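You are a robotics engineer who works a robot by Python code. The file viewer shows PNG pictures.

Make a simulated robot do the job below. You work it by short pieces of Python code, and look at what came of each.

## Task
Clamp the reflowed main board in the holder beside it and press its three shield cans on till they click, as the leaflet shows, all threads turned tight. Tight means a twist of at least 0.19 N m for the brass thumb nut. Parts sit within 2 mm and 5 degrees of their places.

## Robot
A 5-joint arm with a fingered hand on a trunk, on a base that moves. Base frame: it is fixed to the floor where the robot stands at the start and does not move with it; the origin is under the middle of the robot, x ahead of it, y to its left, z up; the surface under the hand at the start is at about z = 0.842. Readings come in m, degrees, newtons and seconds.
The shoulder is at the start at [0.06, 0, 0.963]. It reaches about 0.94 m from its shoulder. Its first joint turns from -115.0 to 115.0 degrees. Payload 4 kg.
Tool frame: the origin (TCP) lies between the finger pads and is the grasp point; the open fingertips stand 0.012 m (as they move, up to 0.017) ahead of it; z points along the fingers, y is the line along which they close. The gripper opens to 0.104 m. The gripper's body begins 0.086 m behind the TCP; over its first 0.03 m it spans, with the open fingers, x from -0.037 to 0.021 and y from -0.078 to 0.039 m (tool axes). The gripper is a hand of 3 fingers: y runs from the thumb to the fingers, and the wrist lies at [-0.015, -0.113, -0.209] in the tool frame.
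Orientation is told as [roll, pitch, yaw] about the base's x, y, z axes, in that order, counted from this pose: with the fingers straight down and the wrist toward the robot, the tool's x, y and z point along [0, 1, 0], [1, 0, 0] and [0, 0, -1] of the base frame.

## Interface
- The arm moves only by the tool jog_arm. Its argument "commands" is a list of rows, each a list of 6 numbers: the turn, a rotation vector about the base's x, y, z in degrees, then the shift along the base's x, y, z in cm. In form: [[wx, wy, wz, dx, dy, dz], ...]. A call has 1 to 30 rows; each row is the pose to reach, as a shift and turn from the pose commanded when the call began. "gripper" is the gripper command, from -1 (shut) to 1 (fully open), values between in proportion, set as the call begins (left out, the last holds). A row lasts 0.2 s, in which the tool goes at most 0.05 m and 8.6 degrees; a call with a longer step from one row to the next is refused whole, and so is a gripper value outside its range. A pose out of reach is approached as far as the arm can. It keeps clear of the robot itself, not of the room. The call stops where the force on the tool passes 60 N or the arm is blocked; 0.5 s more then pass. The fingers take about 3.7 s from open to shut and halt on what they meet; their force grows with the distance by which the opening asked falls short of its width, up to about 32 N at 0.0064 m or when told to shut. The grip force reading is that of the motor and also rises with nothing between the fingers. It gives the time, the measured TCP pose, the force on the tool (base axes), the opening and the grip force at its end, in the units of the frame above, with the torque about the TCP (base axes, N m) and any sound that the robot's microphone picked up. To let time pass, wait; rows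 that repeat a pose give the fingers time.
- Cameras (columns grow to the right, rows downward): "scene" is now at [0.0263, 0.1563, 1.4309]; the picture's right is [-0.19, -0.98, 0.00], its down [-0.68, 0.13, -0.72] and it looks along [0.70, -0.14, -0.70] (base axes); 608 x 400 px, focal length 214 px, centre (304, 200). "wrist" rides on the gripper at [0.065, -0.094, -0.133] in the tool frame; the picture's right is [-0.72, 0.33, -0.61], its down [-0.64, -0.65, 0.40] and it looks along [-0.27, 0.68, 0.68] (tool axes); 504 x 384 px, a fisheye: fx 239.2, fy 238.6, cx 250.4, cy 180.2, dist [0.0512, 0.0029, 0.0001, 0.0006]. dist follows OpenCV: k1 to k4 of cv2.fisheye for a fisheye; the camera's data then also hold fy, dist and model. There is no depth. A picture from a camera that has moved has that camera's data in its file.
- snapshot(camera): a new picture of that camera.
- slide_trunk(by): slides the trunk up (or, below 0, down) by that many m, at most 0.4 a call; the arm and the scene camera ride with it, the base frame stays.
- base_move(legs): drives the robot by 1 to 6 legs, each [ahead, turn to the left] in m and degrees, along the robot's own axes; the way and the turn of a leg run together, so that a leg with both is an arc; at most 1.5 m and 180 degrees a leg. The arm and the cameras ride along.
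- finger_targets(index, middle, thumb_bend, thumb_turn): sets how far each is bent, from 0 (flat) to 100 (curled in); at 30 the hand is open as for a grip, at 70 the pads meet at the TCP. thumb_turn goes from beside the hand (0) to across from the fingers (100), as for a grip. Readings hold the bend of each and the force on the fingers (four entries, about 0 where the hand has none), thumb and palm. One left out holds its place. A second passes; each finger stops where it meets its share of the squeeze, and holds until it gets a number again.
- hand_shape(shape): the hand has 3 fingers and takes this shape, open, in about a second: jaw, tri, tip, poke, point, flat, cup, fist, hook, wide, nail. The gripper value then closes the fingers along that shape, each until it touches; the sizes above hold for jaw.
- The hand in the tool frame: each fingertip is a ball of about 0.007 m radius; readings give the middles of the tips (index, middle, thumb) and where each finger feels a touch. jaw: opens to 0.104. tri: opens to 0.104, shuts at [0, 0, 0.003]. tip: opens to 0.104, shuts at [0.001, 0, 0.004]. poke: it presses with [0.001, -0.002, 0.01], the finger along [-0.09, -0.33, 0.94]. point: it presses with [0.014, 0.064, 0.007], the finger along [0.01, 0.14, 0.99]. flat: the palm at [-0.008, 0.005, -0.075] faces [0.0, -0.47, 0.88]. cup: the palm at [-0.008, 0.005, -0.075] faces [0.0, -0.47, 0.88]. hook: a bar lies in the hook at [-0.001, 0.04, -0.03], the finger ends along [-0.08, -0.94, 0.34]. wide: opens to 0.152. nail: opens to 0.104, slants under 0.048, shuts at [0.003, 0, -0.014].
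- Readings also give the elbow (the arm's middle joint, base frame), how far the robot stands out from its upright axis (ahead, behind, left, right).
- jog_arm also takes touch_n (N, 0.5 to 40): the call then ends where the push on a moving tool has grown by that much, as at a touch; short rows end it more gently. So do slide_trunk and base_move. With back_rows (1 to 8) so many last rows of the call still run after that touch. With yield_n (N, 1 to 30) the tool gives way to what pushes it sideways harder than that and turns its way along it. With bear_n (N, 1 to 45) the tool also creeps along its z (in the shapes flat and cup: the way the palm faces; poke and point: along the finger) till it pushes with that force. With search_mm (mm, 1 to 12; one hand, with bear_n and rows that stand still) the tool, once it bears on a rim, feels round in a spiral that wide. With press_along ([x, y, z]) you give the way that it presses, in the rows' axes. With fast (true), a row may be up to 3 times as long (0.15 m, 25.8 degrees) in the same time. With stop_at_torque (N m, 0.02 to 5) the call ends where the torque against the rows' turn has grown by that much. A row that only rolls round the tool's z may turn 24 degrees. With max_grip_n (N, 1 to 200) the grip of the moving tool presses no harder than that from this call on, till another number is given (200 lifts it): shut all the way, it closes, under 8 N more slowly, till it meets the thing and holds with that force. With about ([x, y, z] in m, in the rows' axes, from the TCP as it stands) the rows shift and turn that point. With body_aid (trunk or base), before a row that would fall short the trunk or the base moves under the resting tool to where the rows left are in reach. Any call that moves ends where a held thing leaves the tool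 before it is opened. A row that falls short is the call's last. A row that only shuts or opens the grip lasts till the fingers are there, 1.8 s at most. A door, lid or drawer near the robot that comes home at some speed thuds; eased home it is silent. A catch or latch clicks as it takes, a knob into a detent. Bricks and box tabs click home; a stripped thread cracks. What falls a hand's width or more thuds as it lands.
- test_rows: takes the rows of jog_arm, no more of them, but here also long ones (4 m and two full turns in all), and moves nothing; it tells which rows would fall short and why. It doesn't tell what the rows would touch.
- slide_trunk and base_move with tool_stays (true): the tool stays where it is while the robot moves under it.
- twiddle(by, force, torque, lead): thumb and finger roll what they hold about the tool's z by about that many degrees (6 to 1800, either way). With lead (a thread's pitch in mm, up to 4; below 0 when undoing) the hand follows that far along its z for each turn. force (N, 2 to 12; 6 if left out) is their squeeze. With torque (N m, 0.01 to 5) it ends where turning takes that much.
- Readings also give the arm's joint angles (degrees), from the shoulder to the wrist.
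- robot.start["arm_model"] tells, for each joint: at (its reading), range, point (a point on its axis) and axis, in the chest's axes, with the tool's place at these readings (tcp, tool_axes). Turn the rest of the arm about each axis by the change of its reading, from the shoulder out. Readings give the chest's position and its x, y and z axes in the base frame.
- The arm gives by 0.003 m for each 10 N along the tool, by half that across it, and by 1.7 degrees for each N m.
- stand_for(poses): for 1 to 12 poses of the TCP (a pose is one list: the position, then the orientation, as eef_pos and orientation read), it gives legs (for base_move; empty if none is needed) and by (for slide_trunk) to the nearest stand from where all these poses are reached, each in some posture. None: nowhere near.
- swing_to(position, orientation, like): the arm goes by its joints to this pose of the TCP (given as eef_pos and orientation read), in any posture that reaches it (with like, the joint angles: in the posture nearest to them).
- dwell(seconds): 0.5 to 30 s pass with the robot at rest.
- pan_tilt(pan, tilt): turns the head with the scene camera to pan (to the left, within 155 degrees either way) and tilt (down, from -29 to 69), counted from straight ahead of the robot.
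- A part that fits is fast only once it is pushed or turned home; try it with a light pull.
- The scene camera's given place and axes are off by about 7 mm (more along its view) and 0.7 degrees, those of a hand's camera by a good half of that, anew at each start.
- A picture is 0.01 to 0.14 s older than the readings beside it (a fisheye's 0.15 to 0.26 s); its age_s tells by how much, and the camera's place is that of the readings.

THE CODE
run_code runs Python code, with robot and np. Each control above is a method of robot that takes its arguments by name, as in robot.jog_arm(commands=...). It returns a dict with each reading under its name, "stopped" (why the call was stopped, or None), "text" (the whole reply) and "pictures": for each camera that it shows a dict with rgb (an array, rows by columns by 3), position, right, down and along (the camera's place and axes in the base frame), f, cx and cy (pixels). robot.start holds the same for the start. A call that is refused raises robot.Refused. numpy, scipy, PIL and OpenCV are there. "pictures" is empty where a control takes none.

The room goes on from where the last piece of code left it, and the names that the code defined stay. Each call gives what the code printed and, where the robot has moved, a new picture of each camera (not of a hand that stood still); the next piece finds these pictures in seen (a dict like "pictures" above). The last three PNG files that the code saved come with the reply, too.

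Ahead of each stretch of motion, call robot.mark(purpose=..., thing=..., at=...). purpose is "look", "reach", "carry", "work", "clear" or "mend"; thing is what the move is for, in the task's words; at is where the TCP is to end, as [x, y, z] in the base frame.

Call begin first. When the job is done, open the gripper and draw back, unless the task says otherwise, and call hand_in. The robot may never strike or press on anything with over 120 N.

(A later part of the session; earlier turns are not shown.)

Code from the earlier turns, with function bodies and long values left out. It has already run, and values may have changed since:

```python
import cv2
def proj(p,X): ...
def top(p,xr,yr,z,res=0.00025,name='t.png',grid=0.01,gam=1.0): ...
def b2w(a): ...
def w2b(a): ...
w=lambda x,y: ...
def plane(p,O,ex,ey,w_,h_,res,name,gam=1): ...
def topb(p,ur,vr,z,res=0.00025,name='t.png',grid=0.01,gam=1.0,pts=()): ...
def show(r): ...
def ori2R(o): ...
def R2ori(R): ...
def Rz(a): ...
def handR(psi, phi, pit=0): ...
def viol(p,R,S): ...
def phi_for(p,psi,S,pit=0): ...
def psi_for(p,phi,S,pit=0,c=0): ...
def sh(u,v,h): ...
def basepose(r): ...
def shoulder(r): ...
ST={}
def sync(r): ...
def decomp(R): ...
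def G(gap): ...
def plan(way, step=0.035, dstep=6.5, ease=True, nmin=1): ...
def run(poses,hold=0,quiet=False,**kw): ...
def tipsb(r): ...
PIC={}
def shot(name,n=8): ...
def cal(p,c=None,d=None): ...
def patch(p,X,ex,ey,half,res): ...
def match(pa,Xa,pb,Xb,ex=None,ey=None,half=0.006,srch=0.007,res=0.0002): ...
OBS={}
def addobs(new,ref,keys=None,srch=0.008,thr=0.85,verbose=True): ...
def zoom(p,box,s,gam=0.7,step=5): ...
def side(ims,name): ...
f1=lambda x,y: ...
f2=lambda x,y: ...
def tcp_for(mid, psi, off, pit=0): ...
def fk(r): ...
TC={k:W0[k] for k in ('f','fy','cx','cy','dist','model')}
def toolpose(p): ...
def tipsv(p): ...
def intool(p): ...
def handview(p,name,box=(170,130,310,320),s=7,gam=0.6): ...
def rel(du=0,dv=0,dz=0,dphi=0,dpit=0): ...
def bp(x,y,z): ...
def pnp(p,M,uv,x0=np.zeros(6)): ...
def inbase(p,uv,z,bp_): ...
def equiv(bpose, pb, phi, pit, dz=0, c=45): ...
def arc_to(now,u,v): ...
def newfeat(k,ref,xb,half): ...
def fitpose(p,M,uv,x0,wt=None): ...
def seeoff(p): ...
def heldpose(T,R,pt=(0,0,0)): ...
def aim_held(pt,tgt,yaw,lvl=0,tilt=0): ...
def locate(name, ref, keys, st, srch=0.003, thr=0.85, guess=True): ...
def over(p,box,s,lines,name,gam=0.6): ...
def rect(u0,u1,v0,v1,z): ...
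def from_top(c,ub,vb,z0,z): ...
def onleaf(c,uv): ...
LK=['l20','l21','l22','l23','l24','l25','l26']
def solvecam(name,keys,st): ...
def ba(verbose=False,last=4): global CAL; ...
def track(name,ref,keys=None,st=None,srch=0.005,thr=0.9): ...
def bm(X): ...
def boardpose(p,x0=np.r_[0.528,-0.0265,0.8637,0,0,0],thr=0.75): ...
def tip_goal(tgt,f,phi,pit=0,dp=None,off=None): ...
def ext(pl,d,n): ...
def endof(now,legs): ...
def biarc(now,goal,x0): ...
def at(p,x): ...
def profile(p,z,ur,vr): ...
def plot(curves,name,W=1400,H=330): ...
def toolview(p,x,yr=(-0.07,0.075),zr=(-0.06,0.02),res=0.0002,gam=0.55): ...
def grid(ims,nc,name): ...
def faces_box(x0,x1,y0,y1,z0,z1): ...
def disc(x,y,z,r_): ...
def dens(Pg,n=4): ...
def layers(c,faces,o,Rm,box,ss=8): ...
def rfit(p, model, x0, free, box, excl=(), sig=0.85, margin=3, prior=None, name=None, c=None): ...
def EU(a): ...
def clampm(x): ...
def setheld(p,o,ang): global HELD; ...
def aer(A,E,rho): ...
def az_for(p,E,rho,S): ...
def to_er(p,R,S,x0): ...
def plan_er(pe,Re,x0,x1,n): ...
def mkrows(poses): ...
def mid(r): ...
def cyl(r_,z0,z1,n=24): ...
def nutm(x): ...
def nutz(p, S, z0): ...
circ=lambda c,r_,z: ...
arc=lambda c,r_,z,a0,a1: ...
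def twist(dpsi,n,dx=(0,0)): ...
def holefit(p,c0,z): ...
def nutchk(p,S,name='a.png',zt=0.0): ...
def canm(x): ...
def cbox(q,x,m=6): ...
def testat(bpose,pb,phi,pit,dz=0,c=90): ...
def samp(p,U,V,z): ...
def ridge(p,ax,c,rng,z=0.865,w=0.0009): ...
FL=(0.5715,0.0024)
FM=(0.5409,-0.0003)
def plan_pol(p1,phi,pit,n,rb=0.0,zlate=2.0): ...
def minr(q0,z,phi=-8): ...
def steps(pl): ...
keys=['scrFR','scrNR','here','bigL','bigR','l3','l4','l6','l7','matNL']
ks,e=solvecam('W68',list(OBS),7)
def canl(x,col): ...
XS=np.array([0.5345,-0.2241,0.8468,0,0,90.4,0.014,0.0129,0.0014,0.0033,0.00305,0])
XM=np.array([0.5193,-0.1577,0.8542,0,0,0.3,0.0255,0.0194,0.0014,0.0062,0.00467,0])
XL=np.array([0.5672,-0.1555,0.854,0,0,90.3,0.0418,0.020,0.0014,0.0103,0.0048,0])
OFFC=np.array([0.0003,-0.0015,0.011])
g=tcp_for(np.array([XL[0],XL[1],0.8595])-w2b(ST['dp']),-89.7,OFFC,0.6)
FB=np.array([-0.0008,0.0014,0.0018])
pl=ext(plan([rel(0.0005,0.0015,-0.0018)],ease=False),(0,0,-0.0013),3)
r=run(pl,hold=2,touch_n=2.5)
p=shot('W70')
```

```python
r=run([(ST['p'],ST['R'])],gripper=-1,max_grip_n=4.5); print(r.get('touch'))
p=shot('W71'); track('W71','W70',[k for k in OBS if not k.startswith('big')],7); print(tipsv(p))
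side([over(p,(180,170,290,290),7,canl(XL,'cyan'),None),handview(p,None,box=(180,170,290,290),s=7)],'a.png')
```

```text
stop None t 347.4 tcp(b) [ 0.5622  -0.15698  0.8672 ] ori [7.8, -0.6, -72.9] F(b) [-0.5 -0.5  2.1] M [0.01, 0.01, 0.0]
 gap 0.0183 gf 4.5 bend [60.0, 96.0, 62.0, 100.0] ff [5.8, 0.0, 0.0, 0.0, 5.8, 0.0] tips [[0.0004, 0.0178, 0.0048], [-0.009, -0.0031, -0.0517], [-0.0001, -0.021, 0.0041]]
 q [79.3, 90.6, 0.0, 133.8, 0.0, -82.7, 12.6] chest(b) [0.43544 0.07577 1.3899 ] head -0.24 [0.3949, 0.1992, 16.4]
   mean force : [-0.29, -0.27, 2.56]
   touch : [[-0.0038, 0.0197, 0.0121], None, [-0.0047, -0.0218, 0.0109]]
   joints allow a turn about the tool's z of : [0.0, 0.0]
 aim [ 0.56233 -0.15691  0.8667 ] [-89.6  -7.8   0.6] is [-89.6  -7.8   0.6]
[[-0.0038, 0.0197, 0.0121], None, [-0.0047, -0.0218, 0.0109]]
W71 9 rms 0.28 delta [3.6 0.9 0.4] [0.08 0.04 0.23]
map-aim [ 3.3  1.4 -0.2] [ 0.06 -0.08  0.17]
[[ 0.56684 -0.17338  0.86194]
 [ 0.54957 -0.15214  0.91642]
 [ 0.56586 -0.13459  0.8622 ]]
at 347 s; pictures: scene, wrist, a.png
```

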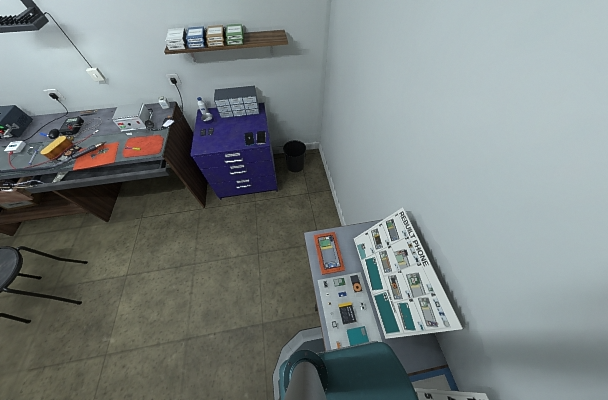

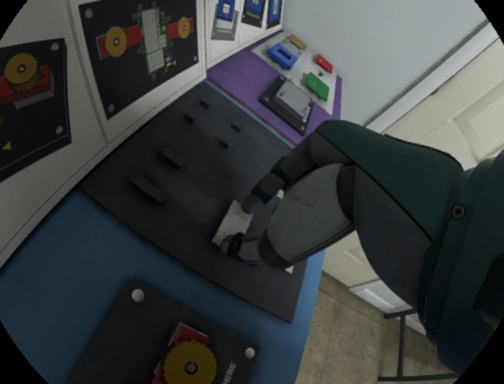

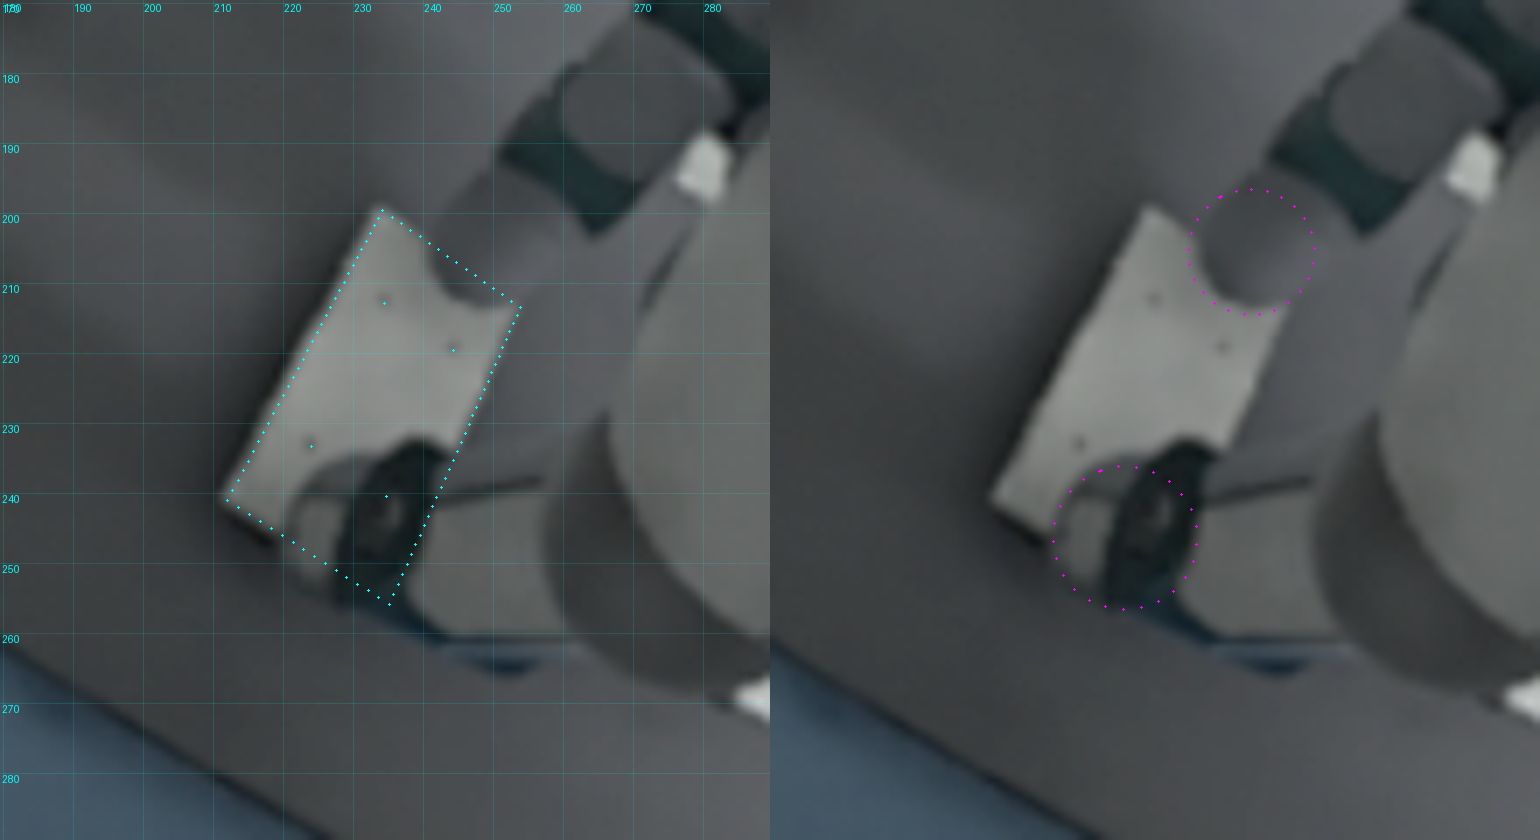

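```python
for k in ('bigL','bigR'): OBS.pop(k,None)
robot.mark(purpose='carry',thing='large shield can',at=list(map(float,b2w([*FL,0.877]))))
r=run(ext(ext([],(0,0,0.002),2),(0,0,0.004),2),hold=1); print(r.get('touch'))
p=shot('W72'); track('W72','W71',None,7); print(tipsv(p))
setheld(PIC['W71'],XL[:3],XL[3:6])
def heldx(p,X):
    o,a_=heldpose(*toolpose(p)); return np.r_[o,a_,X[6:]]
side([over(p,(180,170,290,290),7,canl(heldx(p,XL),'cyan'),None),handview(p,None,box=(180,170,290,290),s=7)],'a.png')
```

```text
stop None t 348.6 tcp(b) [ 0.56261 -0.15668  0.8769 ] ori [7.8, -0.5, -72.8] F(b) [-0.5  0.1 -0.4] M [0.01, -0.04, 0.02]
 gap 0.0183 gf 5.2 bend [60.0, 98.0, 62.0, 100.0] ff [4.9, 0.0, 0.0, 0.1, 4.9, 0.0] tips [[0.0004, 0.0178, 0.0048], [-0.0089, -0.0035, -0.0548], [-0.0001, -0.021, 0.0041]]
 q [79.2, 88.9, 0.0, 135.7, 0.0, -82.9, 12.7] chest(b) [0.43541 0.07567 1.3899 ] head -0.24 [0.3949, 0.1992, 16.4]
   touch : [[-0.0044, 0.0183, 0.0119], None, [-0.0054, -0.024, 0.012]]
   joints allow a turn about the tool's z of : [0.0, 0.0]
 aim [ 0.56233 -0.15691  0.8787 ] [-89.33  -7.8    0.6 ] is [-89.5  -7.8   0.5]
[[-0.0044, 0.0183, 0.0119], None, [-0.0054, -0.024, 0.012]]
W72 9 rms 0.27 delta [ 3.8  0.6 -2.5] [0.09 0.05 0.15]
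map-aim [ 3.8  1.3 -3.3] [ 0.07 -0.07 -0.08]
[[ 0.56733 -0.17345  0.87084]
 [ 0.54973 -0.1518   0.9284 ]
 [ 0.56634 -0.13465  0.8711 ]]
at 349 s; pictures: scene, wrist, a.png
```

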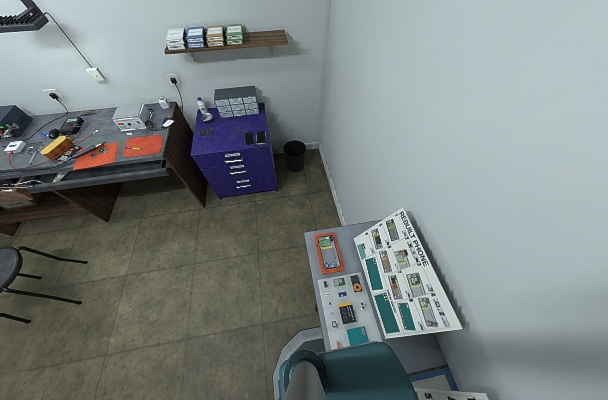

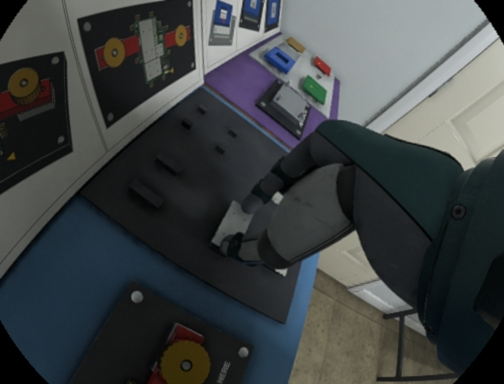

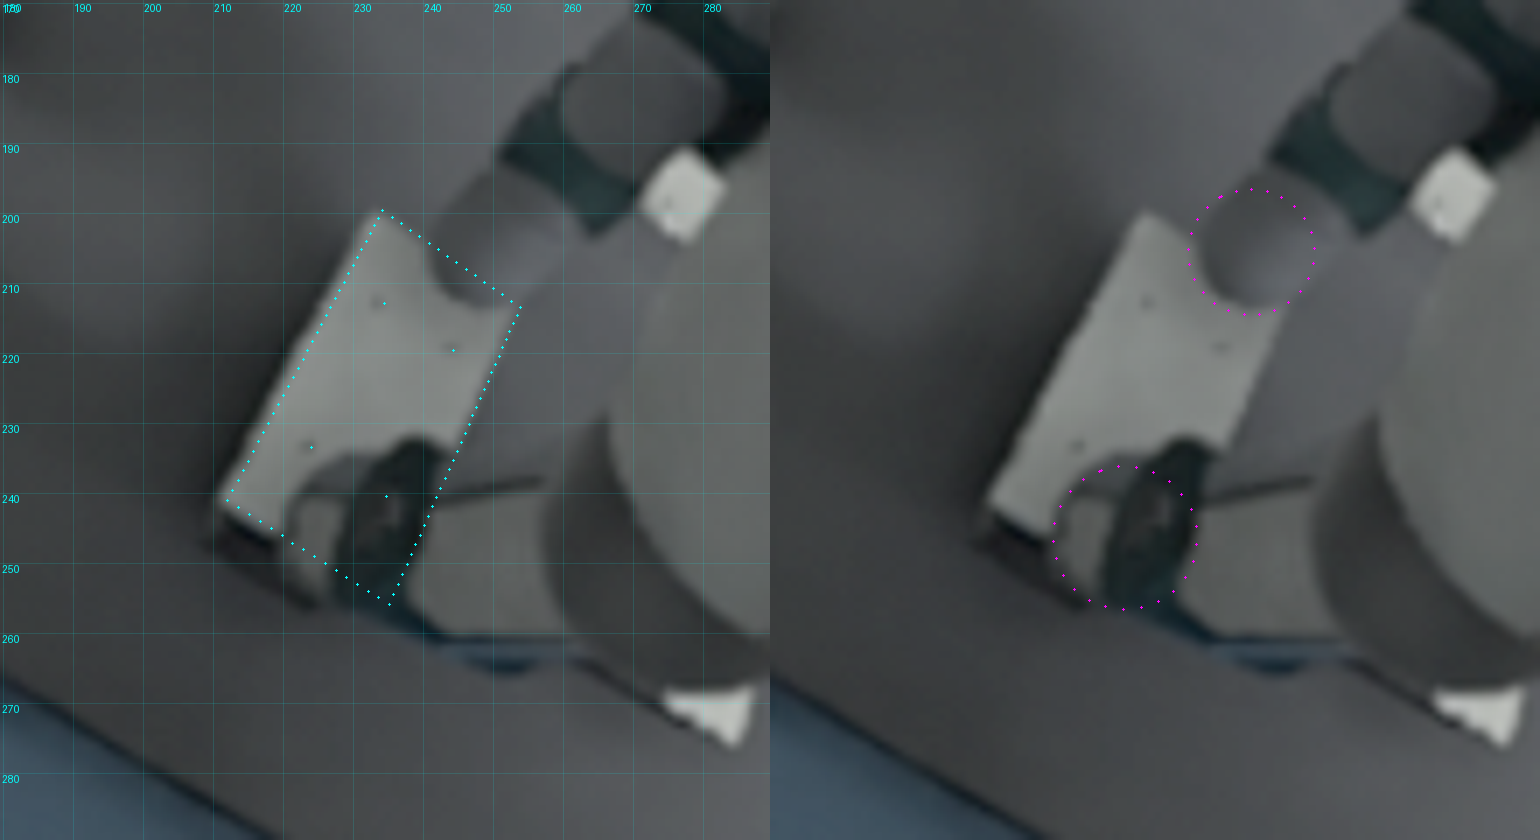

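```python
now=basepose(ST['r'])
for th in (60,70,80,90):
    for Rr in (0.2,0.25,0.3):
        e=endof(now,[[-Rr*np.radians(th),th]]); print(th,Rr,e.round(3),round(phi_for(b2w([*FL,0.877]),0,sh(*e),0.6),1),np.linalg.norm((b2w([*FL,0])-sh(*e))).round(3))
EXH=lambda q:[ [tuple(proj(cal(TC),np.array(t))+12.5*np.array([np.cos(a_),np.sin(a_)])) for a_ in np.linspace(0,6.28,16)] for t in (q['r']['fingertips'][0],q['r']['fingertips'][2])]
x0=heldx(p,XL); ex=[EXH(p)[0],[(216,243),(222,233),(236,228),(247,230),(275,230),(275,275),(216,275)]]
x=rfit(p,canm,x0,{0:1e-4,1:1e-4,2:1e-4,3:1,5:0.3},cbox(p,x0),excl=ex,margin=2,sig=0.6,name='a.png',prior=lambda y:[(y[2]-x0[2]+0.0004)/0.0002]); print(x-x0)
```

```text
60 0.2 [ 0.262 -0.024 59.758] 5.5 0.281
60 0.25 [ 0.218 -0.048 59.758] 1.9 0.323
60 0.3 [ 0.175 -0.073 59.758] -0.9 0.367
70 0.2 [ 0.247 -0.055 69.758] 1.7 0.304
70 0.25 [ 0.2   -0.088 69.758] -2.1 0.353
70 0.3 [ 0.153 -0.121 69.758] -5.1 0.404
80 0.2 [ 0.238 -0.089 79.758] -2.0 0.325
80 0.25 [ 0.188 -0.13  79.758] -6.1 0.38
80 0.3 [ 0.139 -0.171 79.758] -9.4 0.437
90 0.2 [ 0.235 -0.123 89.758] -5.9 0.343
90 0.25 [ 0.184 -0.173 89.758] -10.3 0.404
90 0.3 [ 0.134 -0.223 89.758] -13.8 0.467
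rms 2.89 x [ 0.56819 -0.15604  0.86232  5.68835 -0.01079 90.63613  0.0418   0.02     0.0014   0.0103   0.0048   0.     ] sd [0.00006 0.00013 0.00013 0.83575 0.08026]
[ 0.00051 -0.00047 -0.00058  5.68182  0.       0.31964  0.       0.       0.       0.       0.       0.     ]
at 349 s; pictures: a.png
```

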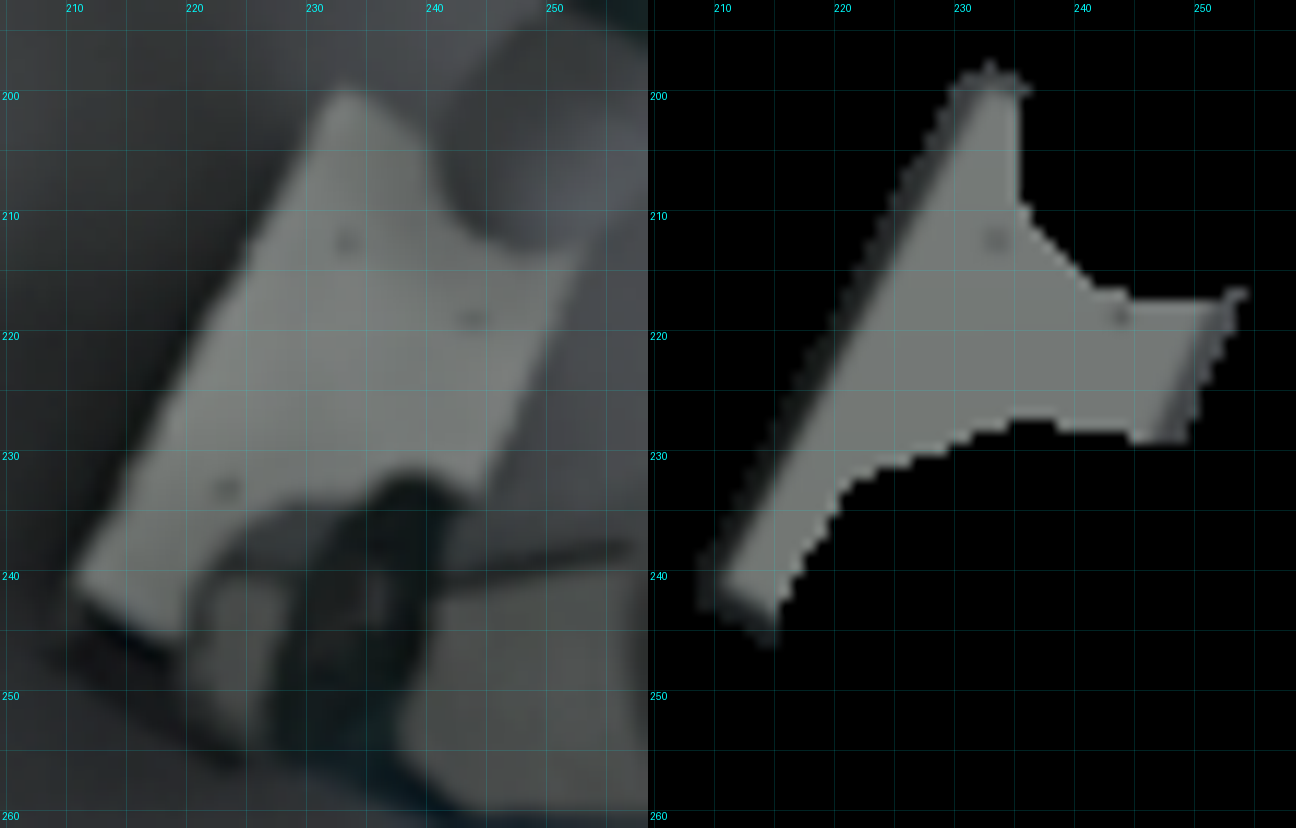

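```python
setheld(p,x[:3],[4.5,0,x[5]])
r=run(plan([rel(dz=0.008),(0.588,-0.255,0.916,-10,0.6)],step=0.03),quiet=True); print(r['stopped'],r['finger forces']); assert r['stopped'] is None
Rr=0.255; r=robot.base_move(legs=[[-Rr*np.pi/2,90]]); sync(r); print(r['stopped'],basepose(r),w2b(r['eef_pos']),r['finger forces']); assert r['stopped'] is None
ST['dp']=b2w([0.002,0,0]); ST['dR']=np.eye(3)
g=aim_held((0,0,0),[FL[0],FL[1]-0.002,0.880],180)
r=run(plan([(g[0]-0.015,g[1],0.91,g[3],g[4]),g],step=0.02),hold=1); print(r.get('touch'))
p=shot('W73')
```

```text
None [5.0, 0.1, 0.0, 0.1, 5.0, 0.1]
None [ 0.18135 -0.17886 90.45749] [ 0.50897 -0.02261  0.914  ] [4.9, 0.0, 0.0, 0.0, 5.0, 0.0]
aim [  0.56706  -0.00271   0.89262 -12.38981   9.47771] part angles [   0.    9. -180.]
stop None t 355.9 tcp(b) [ 0.56801 -0.00399  0.8915 ] ori [12.3, -9.4, 16.5] F(b) [-0.2 -0.2  0.4] M [0.03, 0.01, 0.03]
 gap 0.0183 gf 4.7 bend [60.0, 98.0, 62.0, 100.0] ff [4.8, 0.0, 0.0, 0.0, 5.0, 0.0] tips [[0.0004, 0.0178, 0.0048], [-0.0089, -0.0035, -0.0548], [-0.0001, -0.021, 0.0041]]
 q [77.3, 79.4, 0.0, 121.7, 0.0, -69.0, 16.4] chest(b) [ 0.18136 -0.17917  1.3898 ] head 90.47 [0.2259, -0.118, 107.2]
   touch : [[-0.0052, 0.0194, 0.0113], None, [-0.0053, -0.0228, 0.0121]]
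   joints allow a turn about the tool's z of : [0.0, 0.0]
 aim [ 0.56706 -0.00271  0.89262] [ -0.09 -12.39   9.48] is [ -0.2 -12.3   9.4]
[[-0.0052, 0.0194, 0.0113], None, [-0.0053, -0.0228, 0.0121]]
at 356 s; pictures: scene, wrist
```

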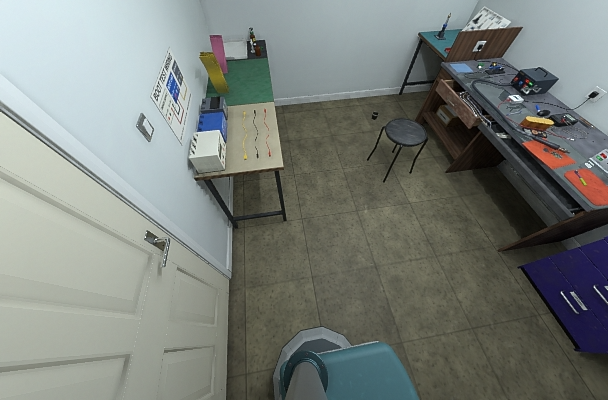

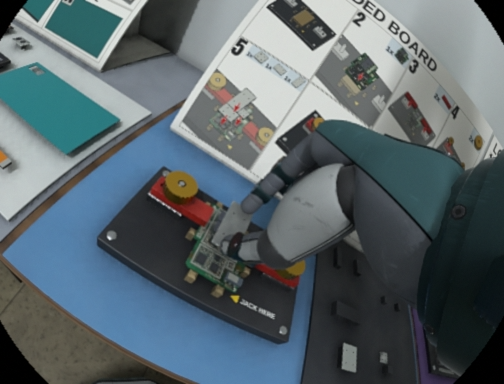

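```python
BK={'b_hole':((0.5733,-0.009,0.865),0.0025),'b_conn':((0.5735,-0.0185,0.8648),0.004),'b_nl':((0.533,0.0105,0.8645),0.0045),'b_nr':((0.533,-0.010,0.8648),0.0035),'b_tiny':((0.546,-0.016,0.865),0.004),'b_pl':((0.5545,0.020,0.865),0.004),'b_chip':((0.5392,0.0055,0.8648),0.005)}
for k,(x_,h_) in BK.items(): newfeat(k,'W50',x_,h_)
p['delta']=np.zeros(6); p['st']=8
addobs('W73','W50',srch=0.008,thr=0.8); addobs('W73','W60',keys=['scrNL','scrFL','scrNR','jack'],srch=0.008,thr=0.8); addobs('W73','W2',keys=['tri','here','matNL','l2','l3','l8','l9','l10','l11','l12','l14'],srch=0.008,thr=0.85)
print({k:list(OBS[k]) for k in LK})
ks,e=solvecam('W73',list(OBS),8); print(list(zip(ks,e.round(1).tolist()))); seeoff(p)
frl=lambda F,X,yaw,col:canl(np.r_[F[0],F[1],0.865,0,0,yaw,X[6]-0.0007,X[7]-0.0007,X[8:]],col)[:1]
over(p,(170,185,290,305),8,canl(heldx(p,XL),'cyan')+frl(FL,XL,0,'yellow')+frl(FM,XM,90,'lime'),'a.png')
```

```text
scrNR 0.96 [-0.1  3.1  0. ] | jack 0.99 [-0.1  3.2  0. ] | scrNL 0.93 [0.4 2.6 0. ] | scrFL 0.63 [0.  2.5 0. ] | b_hole 0.47 [-7.9  5.6  0. ] | b_conn 0 [0. 0. 0.] | b_nl 0.97 [0.2 3.2 0. ] | b_nr 0.96 [0.  3.2 0. ] | b_tiny 0.86 [-0.1  3.2  0. ] | b_pl 0.9 [-0.4  2.7  0. ] | b_chip 0.96 [0.1 3.2 0. ] | 
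scrNL 0.71 [0.5 2.2 0. ] | scrFL 0.55 [-0.   1.5  0. ] | scrNR 0.92 [-0.2  3.4  0. ] | jack 0.96 [-0.   3.1  0. ] | 
here 0.93 [-0.  3.  0.] | l2 0 [0. 0. 0.] | l3 0.29 [ 2.3 -5.   4.1] | l10 0.97 [-0.7  2.1 -1.2] | l12 0.99 [-0.5  1.8 -0.9] | l14 0 [0. 0. 0.] | 
{'l20': ['W0'], 'l21': ['W0'], 'l22': ['W0', 'W10', 'W11', 'W12', 'W13', 'W15', 'W16', 'W23', 'W24', 'W25', 'W26', 'W27', 'W45', 'W46', 'W47', 'W48', 'W49'], 'l23': ['W0'], 'l24': ['W0', 'W10', 'W8', 'W11', 'W12', 'W13', 'W14', 'W23', 'W24', 'W25', 'W26', 'W27', 'W45', 'W46', 'W47', 'W48', 'W49'], 'l25': ['W0', 'W10', 'W5', 'W8', 'W11', 'W12', 'W13', 'W14', 'W15', 'W16', 'W17', 'W23', 'W24', 'W25', 'W26', 'W27', 'W45', 'W46', 'W47', 'W48', 'W49'], 'l26': ['W0', 'W10', 'W5', 'W8', 'W11', 'W12', 'W13', 'W14', 'W15', 'W16', 'W17', 'W23', 'W24', 'W25', 'W26', 'W27', 'W45', 'W46', 'W47', 'W48', 'W49']}
[('scrNR', [-0.0, 0.4]), ('jack', [-0.2, -0.1]), ('here', [-0.3, -0.1]), ('l10', [-0.0, -0.0]), ('l12', [-0.0, -0.1]), ('b_nl', [0.1, 0.2]), ('b_nr', [0.1, 0.0]), ('b_tiny', [0.1, 0.0]), ('b_pl', [-0.0, -0.6]), ('b_chip', [0.2, 0.1])]
map-aim [-0.1 -3.7 -0.5] [-0.02 -0.04  0.21]
at 356 s; pictures: a.png
```

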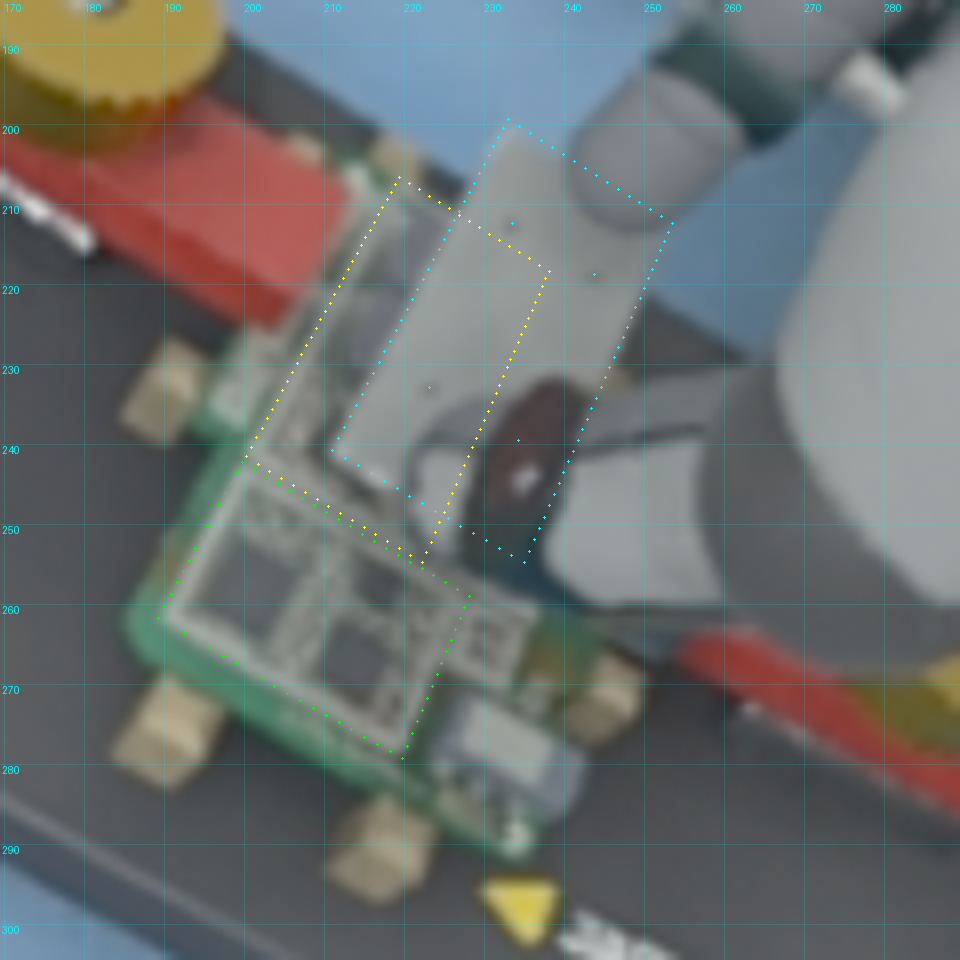

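```python
addobs('W73','W45',keys=['l22','l24','l25','l26'],srch=0.003,thr=0.9); solvecam('W73',list(OBS),8); seeoff(p)
g=aim_held((0,0,0),[FL[0],FL[1]-0.0012,0.870],180,lvl=1)
r=run(plan([(g[0],g[1]-0.001,g[2]+0.005,g[3],g[4]+1),g],step=0.004,dstep=3),hold=1,touch_n=3)
def heldfit(p,X,ex,name='b.png',free={0:1e-4,1:1e-4,5:0.3}):
    x0=heldx(p,X); return rfit(p,canm,x0,free,cbox(p,x0),excl=ex,margin=2,sig=0.6,name=name)
p=shot('W74'); track('W74','W73',None,8); print(heldx(p,XL)[:6]-[*FL,0.865,0,0,0])
side([over(p,(190,185,270,285),10,canl(heldx(p,XL),'cyan')+frl(FL,XL,0,'yellow')+frl(FM,XM,90,'lime'),None),zoom(p,(190,185,270,285),10,0.9,step=1000)],'a.png')
```

```text
l22 0.99 [-0.1 -0.  -0.1] | l24 0.99 [-0.2 -0.  -0.4] | l25 1.0 [-0.1 -0.1 -0.1] | l26 0 [0. 0. 0.] | 
map-aim [-0.2 -3.7 -0.3] [ 0.09 -0.07  0.27]
aim [  0.57126   0.00204   0.88319 -11.01073   0.45716] part angles [  1.3  -0.  180. ]
stop None t 357.5 tcp(b) [ 0.57178 -0.00011  0.884  ] ori [10.8, -0.7, 16.4] F(b) [-0.1 -0.3 -0.3] M [0.01, 0.01, 0.02]
 gap 0.0183 gf 4.1 bend [60.0, 98.0, 62.0, 100.0] ff [4.8, 0.1, 0.0, 0.1, 5.0, 0.1] tips [[0.0004, 0.0178, 0.0048], [-0.0089, -0.0035, -0.0548], [-0.0001, -0.021, 0.0041]]
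 q [76.9, 75.9, 0.0, 119.1, 0.0, -54.1, 17.5] chest(b) [ 0.18127 -0.17914  1.3898 ] head 90.47 [0.2259, -0.118, 107.2]
   touch : [[-0.005, 0.0191, 0.0117], None, [-0.0049, -0.0222, 0.0119]]
   joints allow a turn about the tool's z of : [0.0, 0.0]
 aim [0.57126 0.00204 0.88319] [ -0.35 -11.01   0.46] is [ -0.3 -10.8   0.7]
W74 13 rms 0.18 delta [ 0.1 -2.9 -1. ] [ 0.11 -0.03  0.26]
map-aim [ 1.6 -3.7 -0.2] [ 0.04 -0.33  0.29]
[   0.00182   -0.00121    0.0051     1.31928    0.25809 -179.98361]
at 358 s; pictures: scene, wrist, a.png
```

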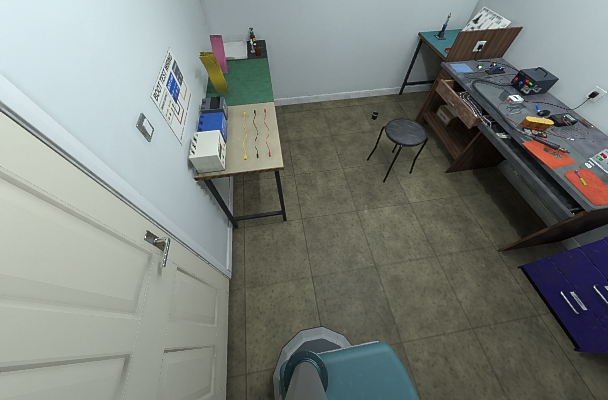

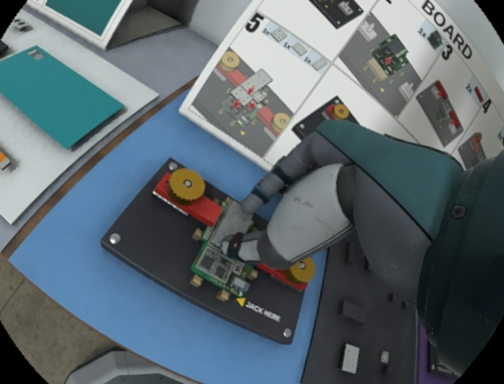

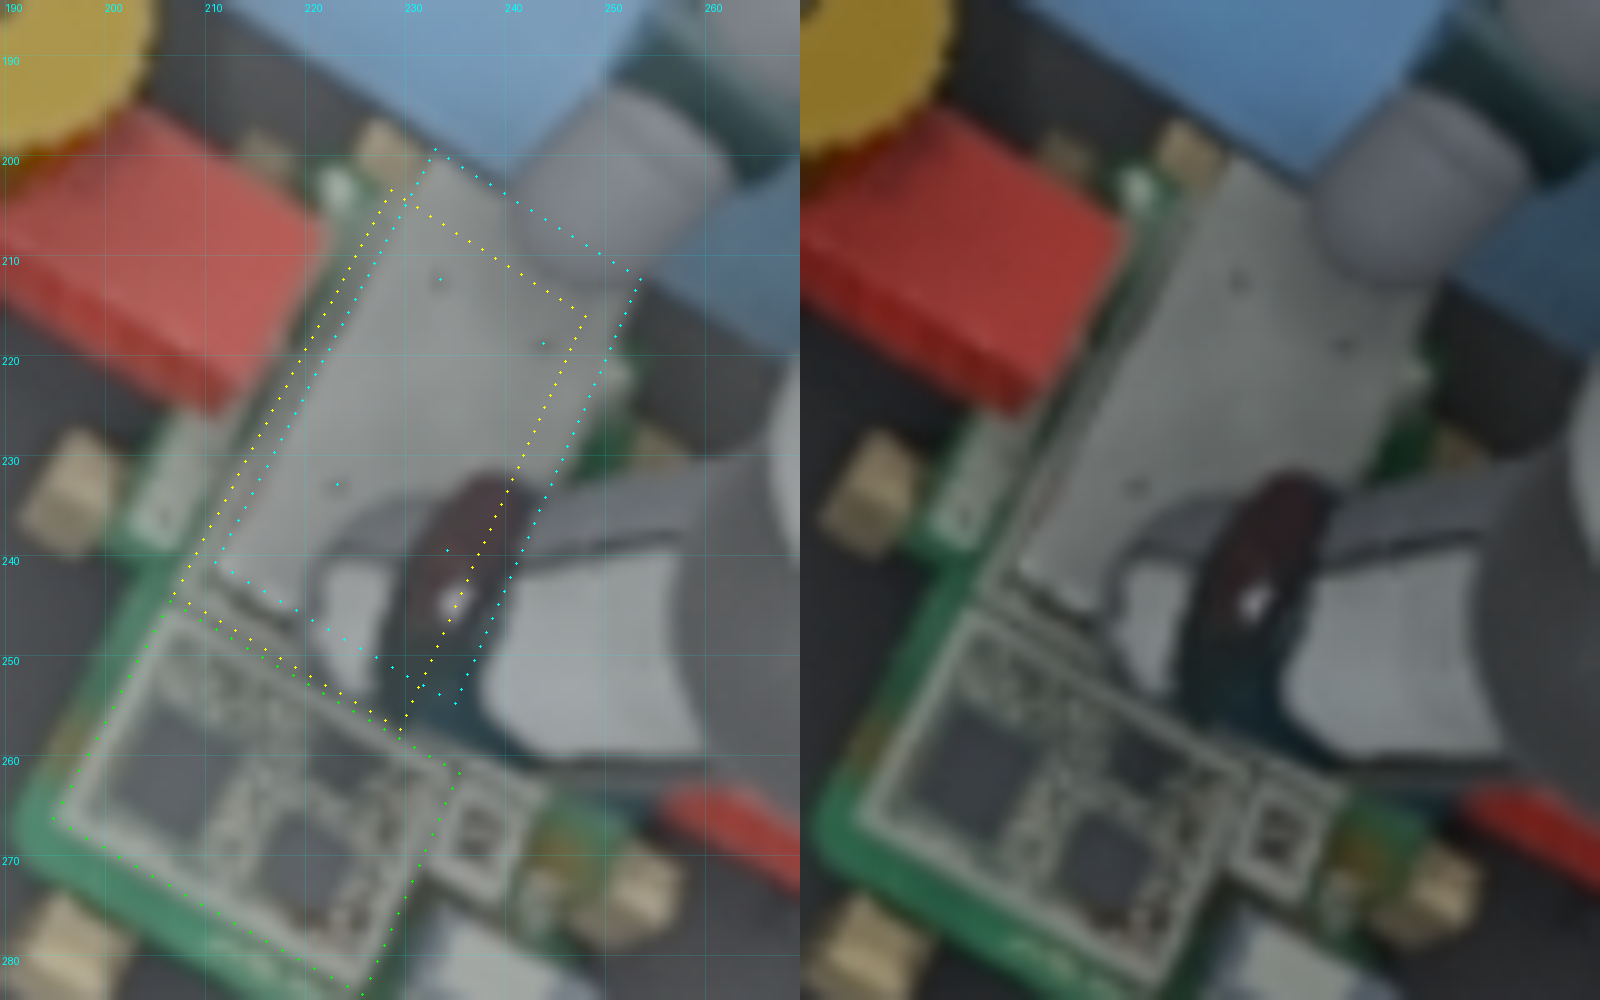

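```python
r=run(ext([],(-0.0008,0.00055,-0.0012),2),hold=1,touch_n=3,quiet=True); print(r['stopped'],r['force'],r['finger forces'],r.get('touch'))
def dots(p,x,which):
    # shift (bench, at the can's plane) of the dark dots from the model
    F,o,Rm=canm(x); out=[]
    for k in which:
        c0=w2b(F[5+k][0].mean(0)@Rm.T+o); a_=np.arange(-0.002,0.00201,0.00005); U_,V_=np.meshgrid(c0[0]+a_,c0[1]+a_,indexing='ij')
        s=samp(p,U_,V_,c0[2]); s=cv2.GaussianBlur(s,(0,0),6); A_=np.c_[np.ones(s.size),U_.ravel(),V_.ravel()]; s=s-(A_@np.linalg.lstsq(A_,s.ravel(),rcond=None)[0]).reshape(s.shape)
        s=s[15:-15,15:-15]; i,j=np.unravel_index(s.argmin(),s.shape); out.append((round(a_[i+15]*1e3,2),round(a_[j+15]*1e3,2),round(float(s.min()),1)))
    return np.array(out)
def canchk(name,ref,X,F,yaw,which=(0,1,2),box=(190,185,270,285)):
    p=shot(name); track(name,ref,None,PIC[ref]['st']); x=heldx(p,X); print('off',(x[:3]-[*F,0.865])*1e3,x[3:6]); print(dots(p,x,which).tolist())
    side([over(p,box,10,canl(x,'cyan')+frl(F,X,yaw,'yellow'),None),zoom(p,box,10,0.9,step=1000)],'a.png'); return p
print(dots(PIC['W72'],heldx(PIC['W72'],XL),(0,1,2)).tolist(),dots(PIC['W74'],heldx(PIC['W74'],XL),(0,1,2)).tolist())
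p=canchk('W75','W74',XL,FL,0)
```

```text
None [-0.9, -0.4, -0.2] [4.9, 0.0, 0.0, 0.0, 5.0, 0.0] [[-0.0055, 0.0193, 0.0112], None, [-0.0045, -0.0236, 0.0115]]
[[0.05, 0.4, -11.4], [-0.15, 0.2, -9.8], [-0.3, -0.0, -13.8]] [[-0.4, 0.1, -11.9], [-0.2, -0.15, -10.1], [-0.1, -0.15, -12.4]]
W75 13 rms 0.18 delta [ 2.  -2.6  0.4] [ 0.12 -0.04  0.27]
map-aim [ 2.2 -3.8  0.7] [ 0.1  -0.34  0.16]
off [ 0.85514 -0.19349  3.60033] [   1.26066    0.26715 -179.91336]
[[-0.4, 0.05, -12.6], [-0.25, -0.15, -8.8], [-0.15, -0.1, -12.7]]
at 358 s; pictures: scene, wrist, a.png
```

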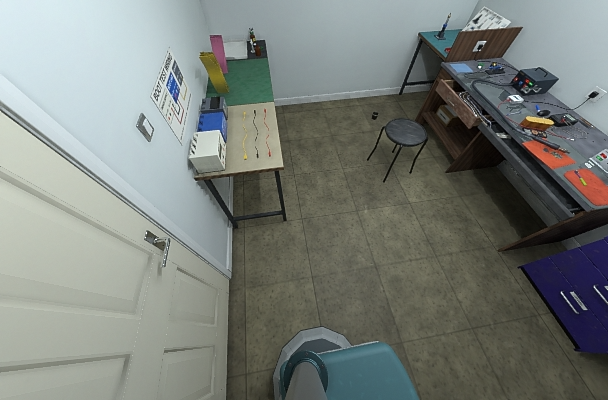

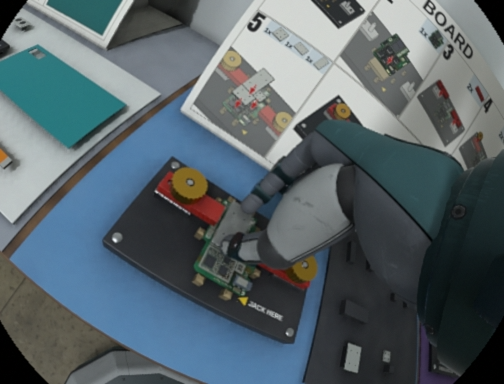

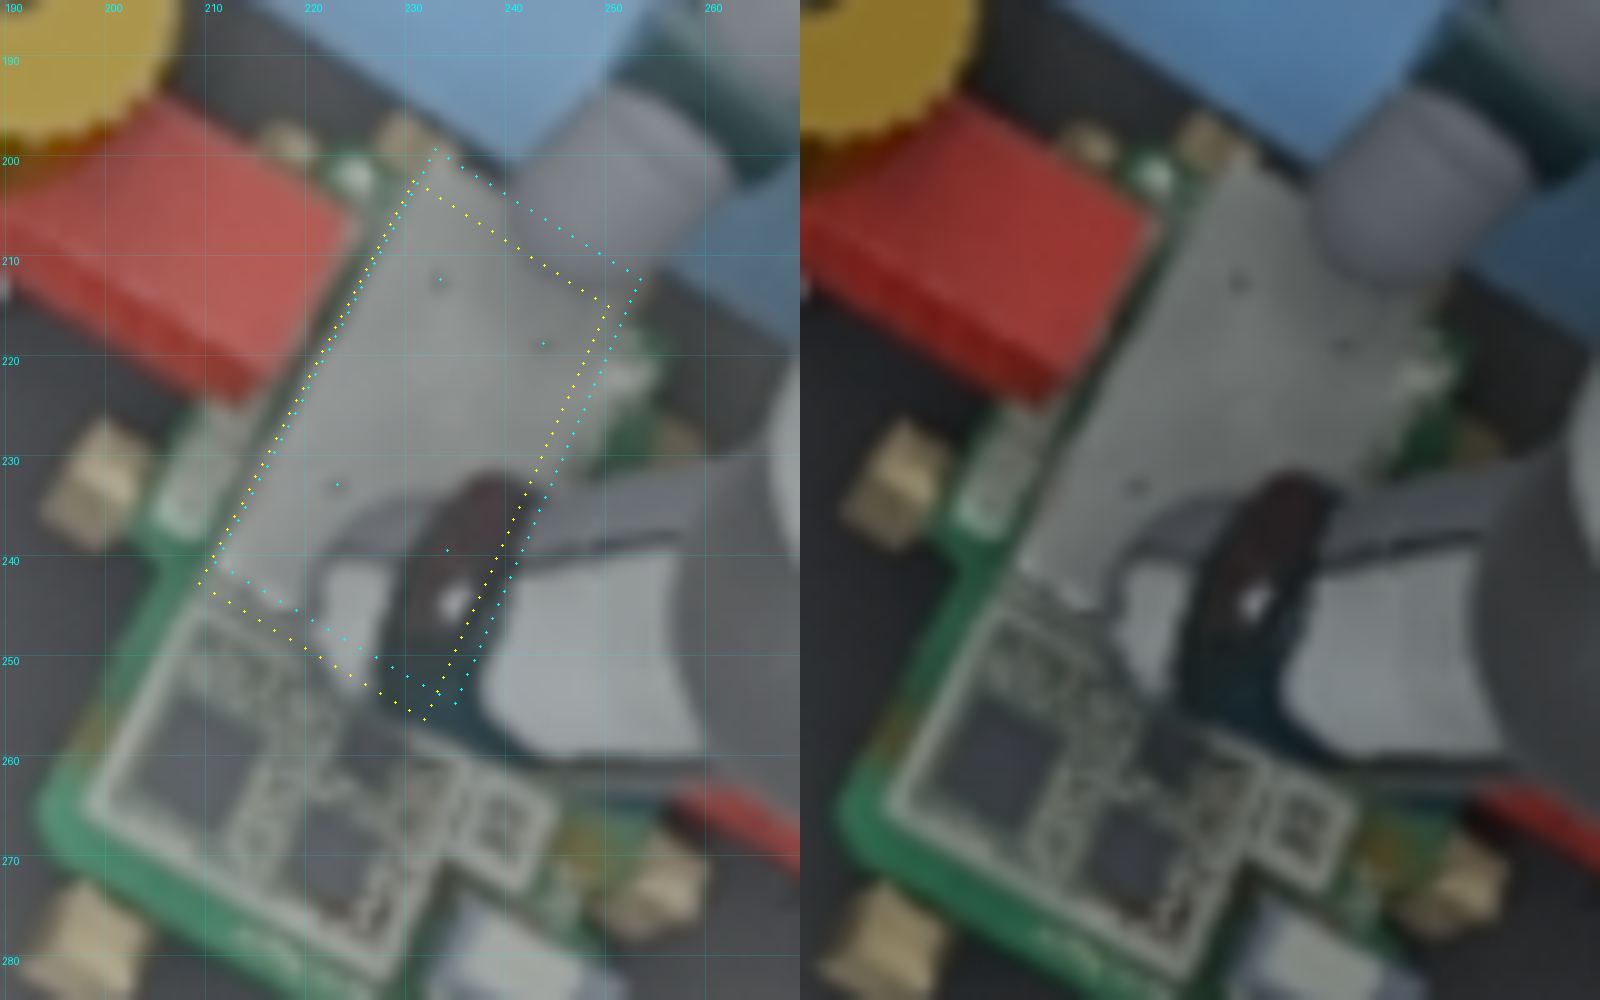

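```python
r=run(ext(ext([],(-0.0007,0.0001,-0.0009),1),(0,0,-0.0008),3),hold=2,touch_n=2.5); print(r.get('touch'))
p=canchk('W76','W75',XL,FL,0)
```

```text
(synced)
stop stopped in row 5: the force on the tool changed by as much as was asked; the commanded pose now lies on the row's line, as far along as the tool got t 359.7 tcp(b) [0.57039 0.00219 0.8795 ] ori [11.0, -0.6, 16.5] F(b) [ 0.2 -0.4  2. ] M [0.01, 0.0, -0.03]
 gap 0.0183 gf 4.3 bend [60.0, 98.0, 62.0, 100.0] ff [5.5, 0.1, 0.0, 0.0, 5.3, 0.0] tips [[0.0004, 0.0178, 0.0048], [-0.0089, -0.0035, -0.0548], [-0.0007, -0.0209, 0.0034]]
 q [76.6, 76.7, 0.0, 118.7, 0.0, -54.4, 17.7] chest(b) [ 0.18124 -0.17924  1.3898 ] head 90.47 [0.2259, -0.118, 107.2]
   touch : [[-0.0051, 0.0196, 0.0118], None, [-0.0045, -0.0226, 0.0114]]
   joints allow a turn about the tool's z of : [0.0, 0.0]
   stopped in row 5 : the force on the tool changed by as much as was asked; the commanded pose now lies on the row's line, as far along as the tool got
 aim [0.56896 0.00324 0.87749] [ -0.1  -11.01   0.46] is [ -0.2 -11.    0.6]
[[-0.0051, 0.0196, 0.0118], None, [-0.0045, -0.0226, 0.0114]]
W76 12 rms 0.17 delta [-0.1 -3.4 -1. ] [ 0.05 -0.09  0.24]
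map-aim [ 0.3 -2.4 -0.4] [ 0.16 -0.13  0.24]
off [-0.30786  0.19786  1.19983] [   1.2109     0.20164 -179.88573]
[[0.35, 0.05, -9.2], [-0.15, -0.1, -10.7], [0.35, -0.15, -13.0]]
at 360 s; pictures: scene, wrist, a.png
```

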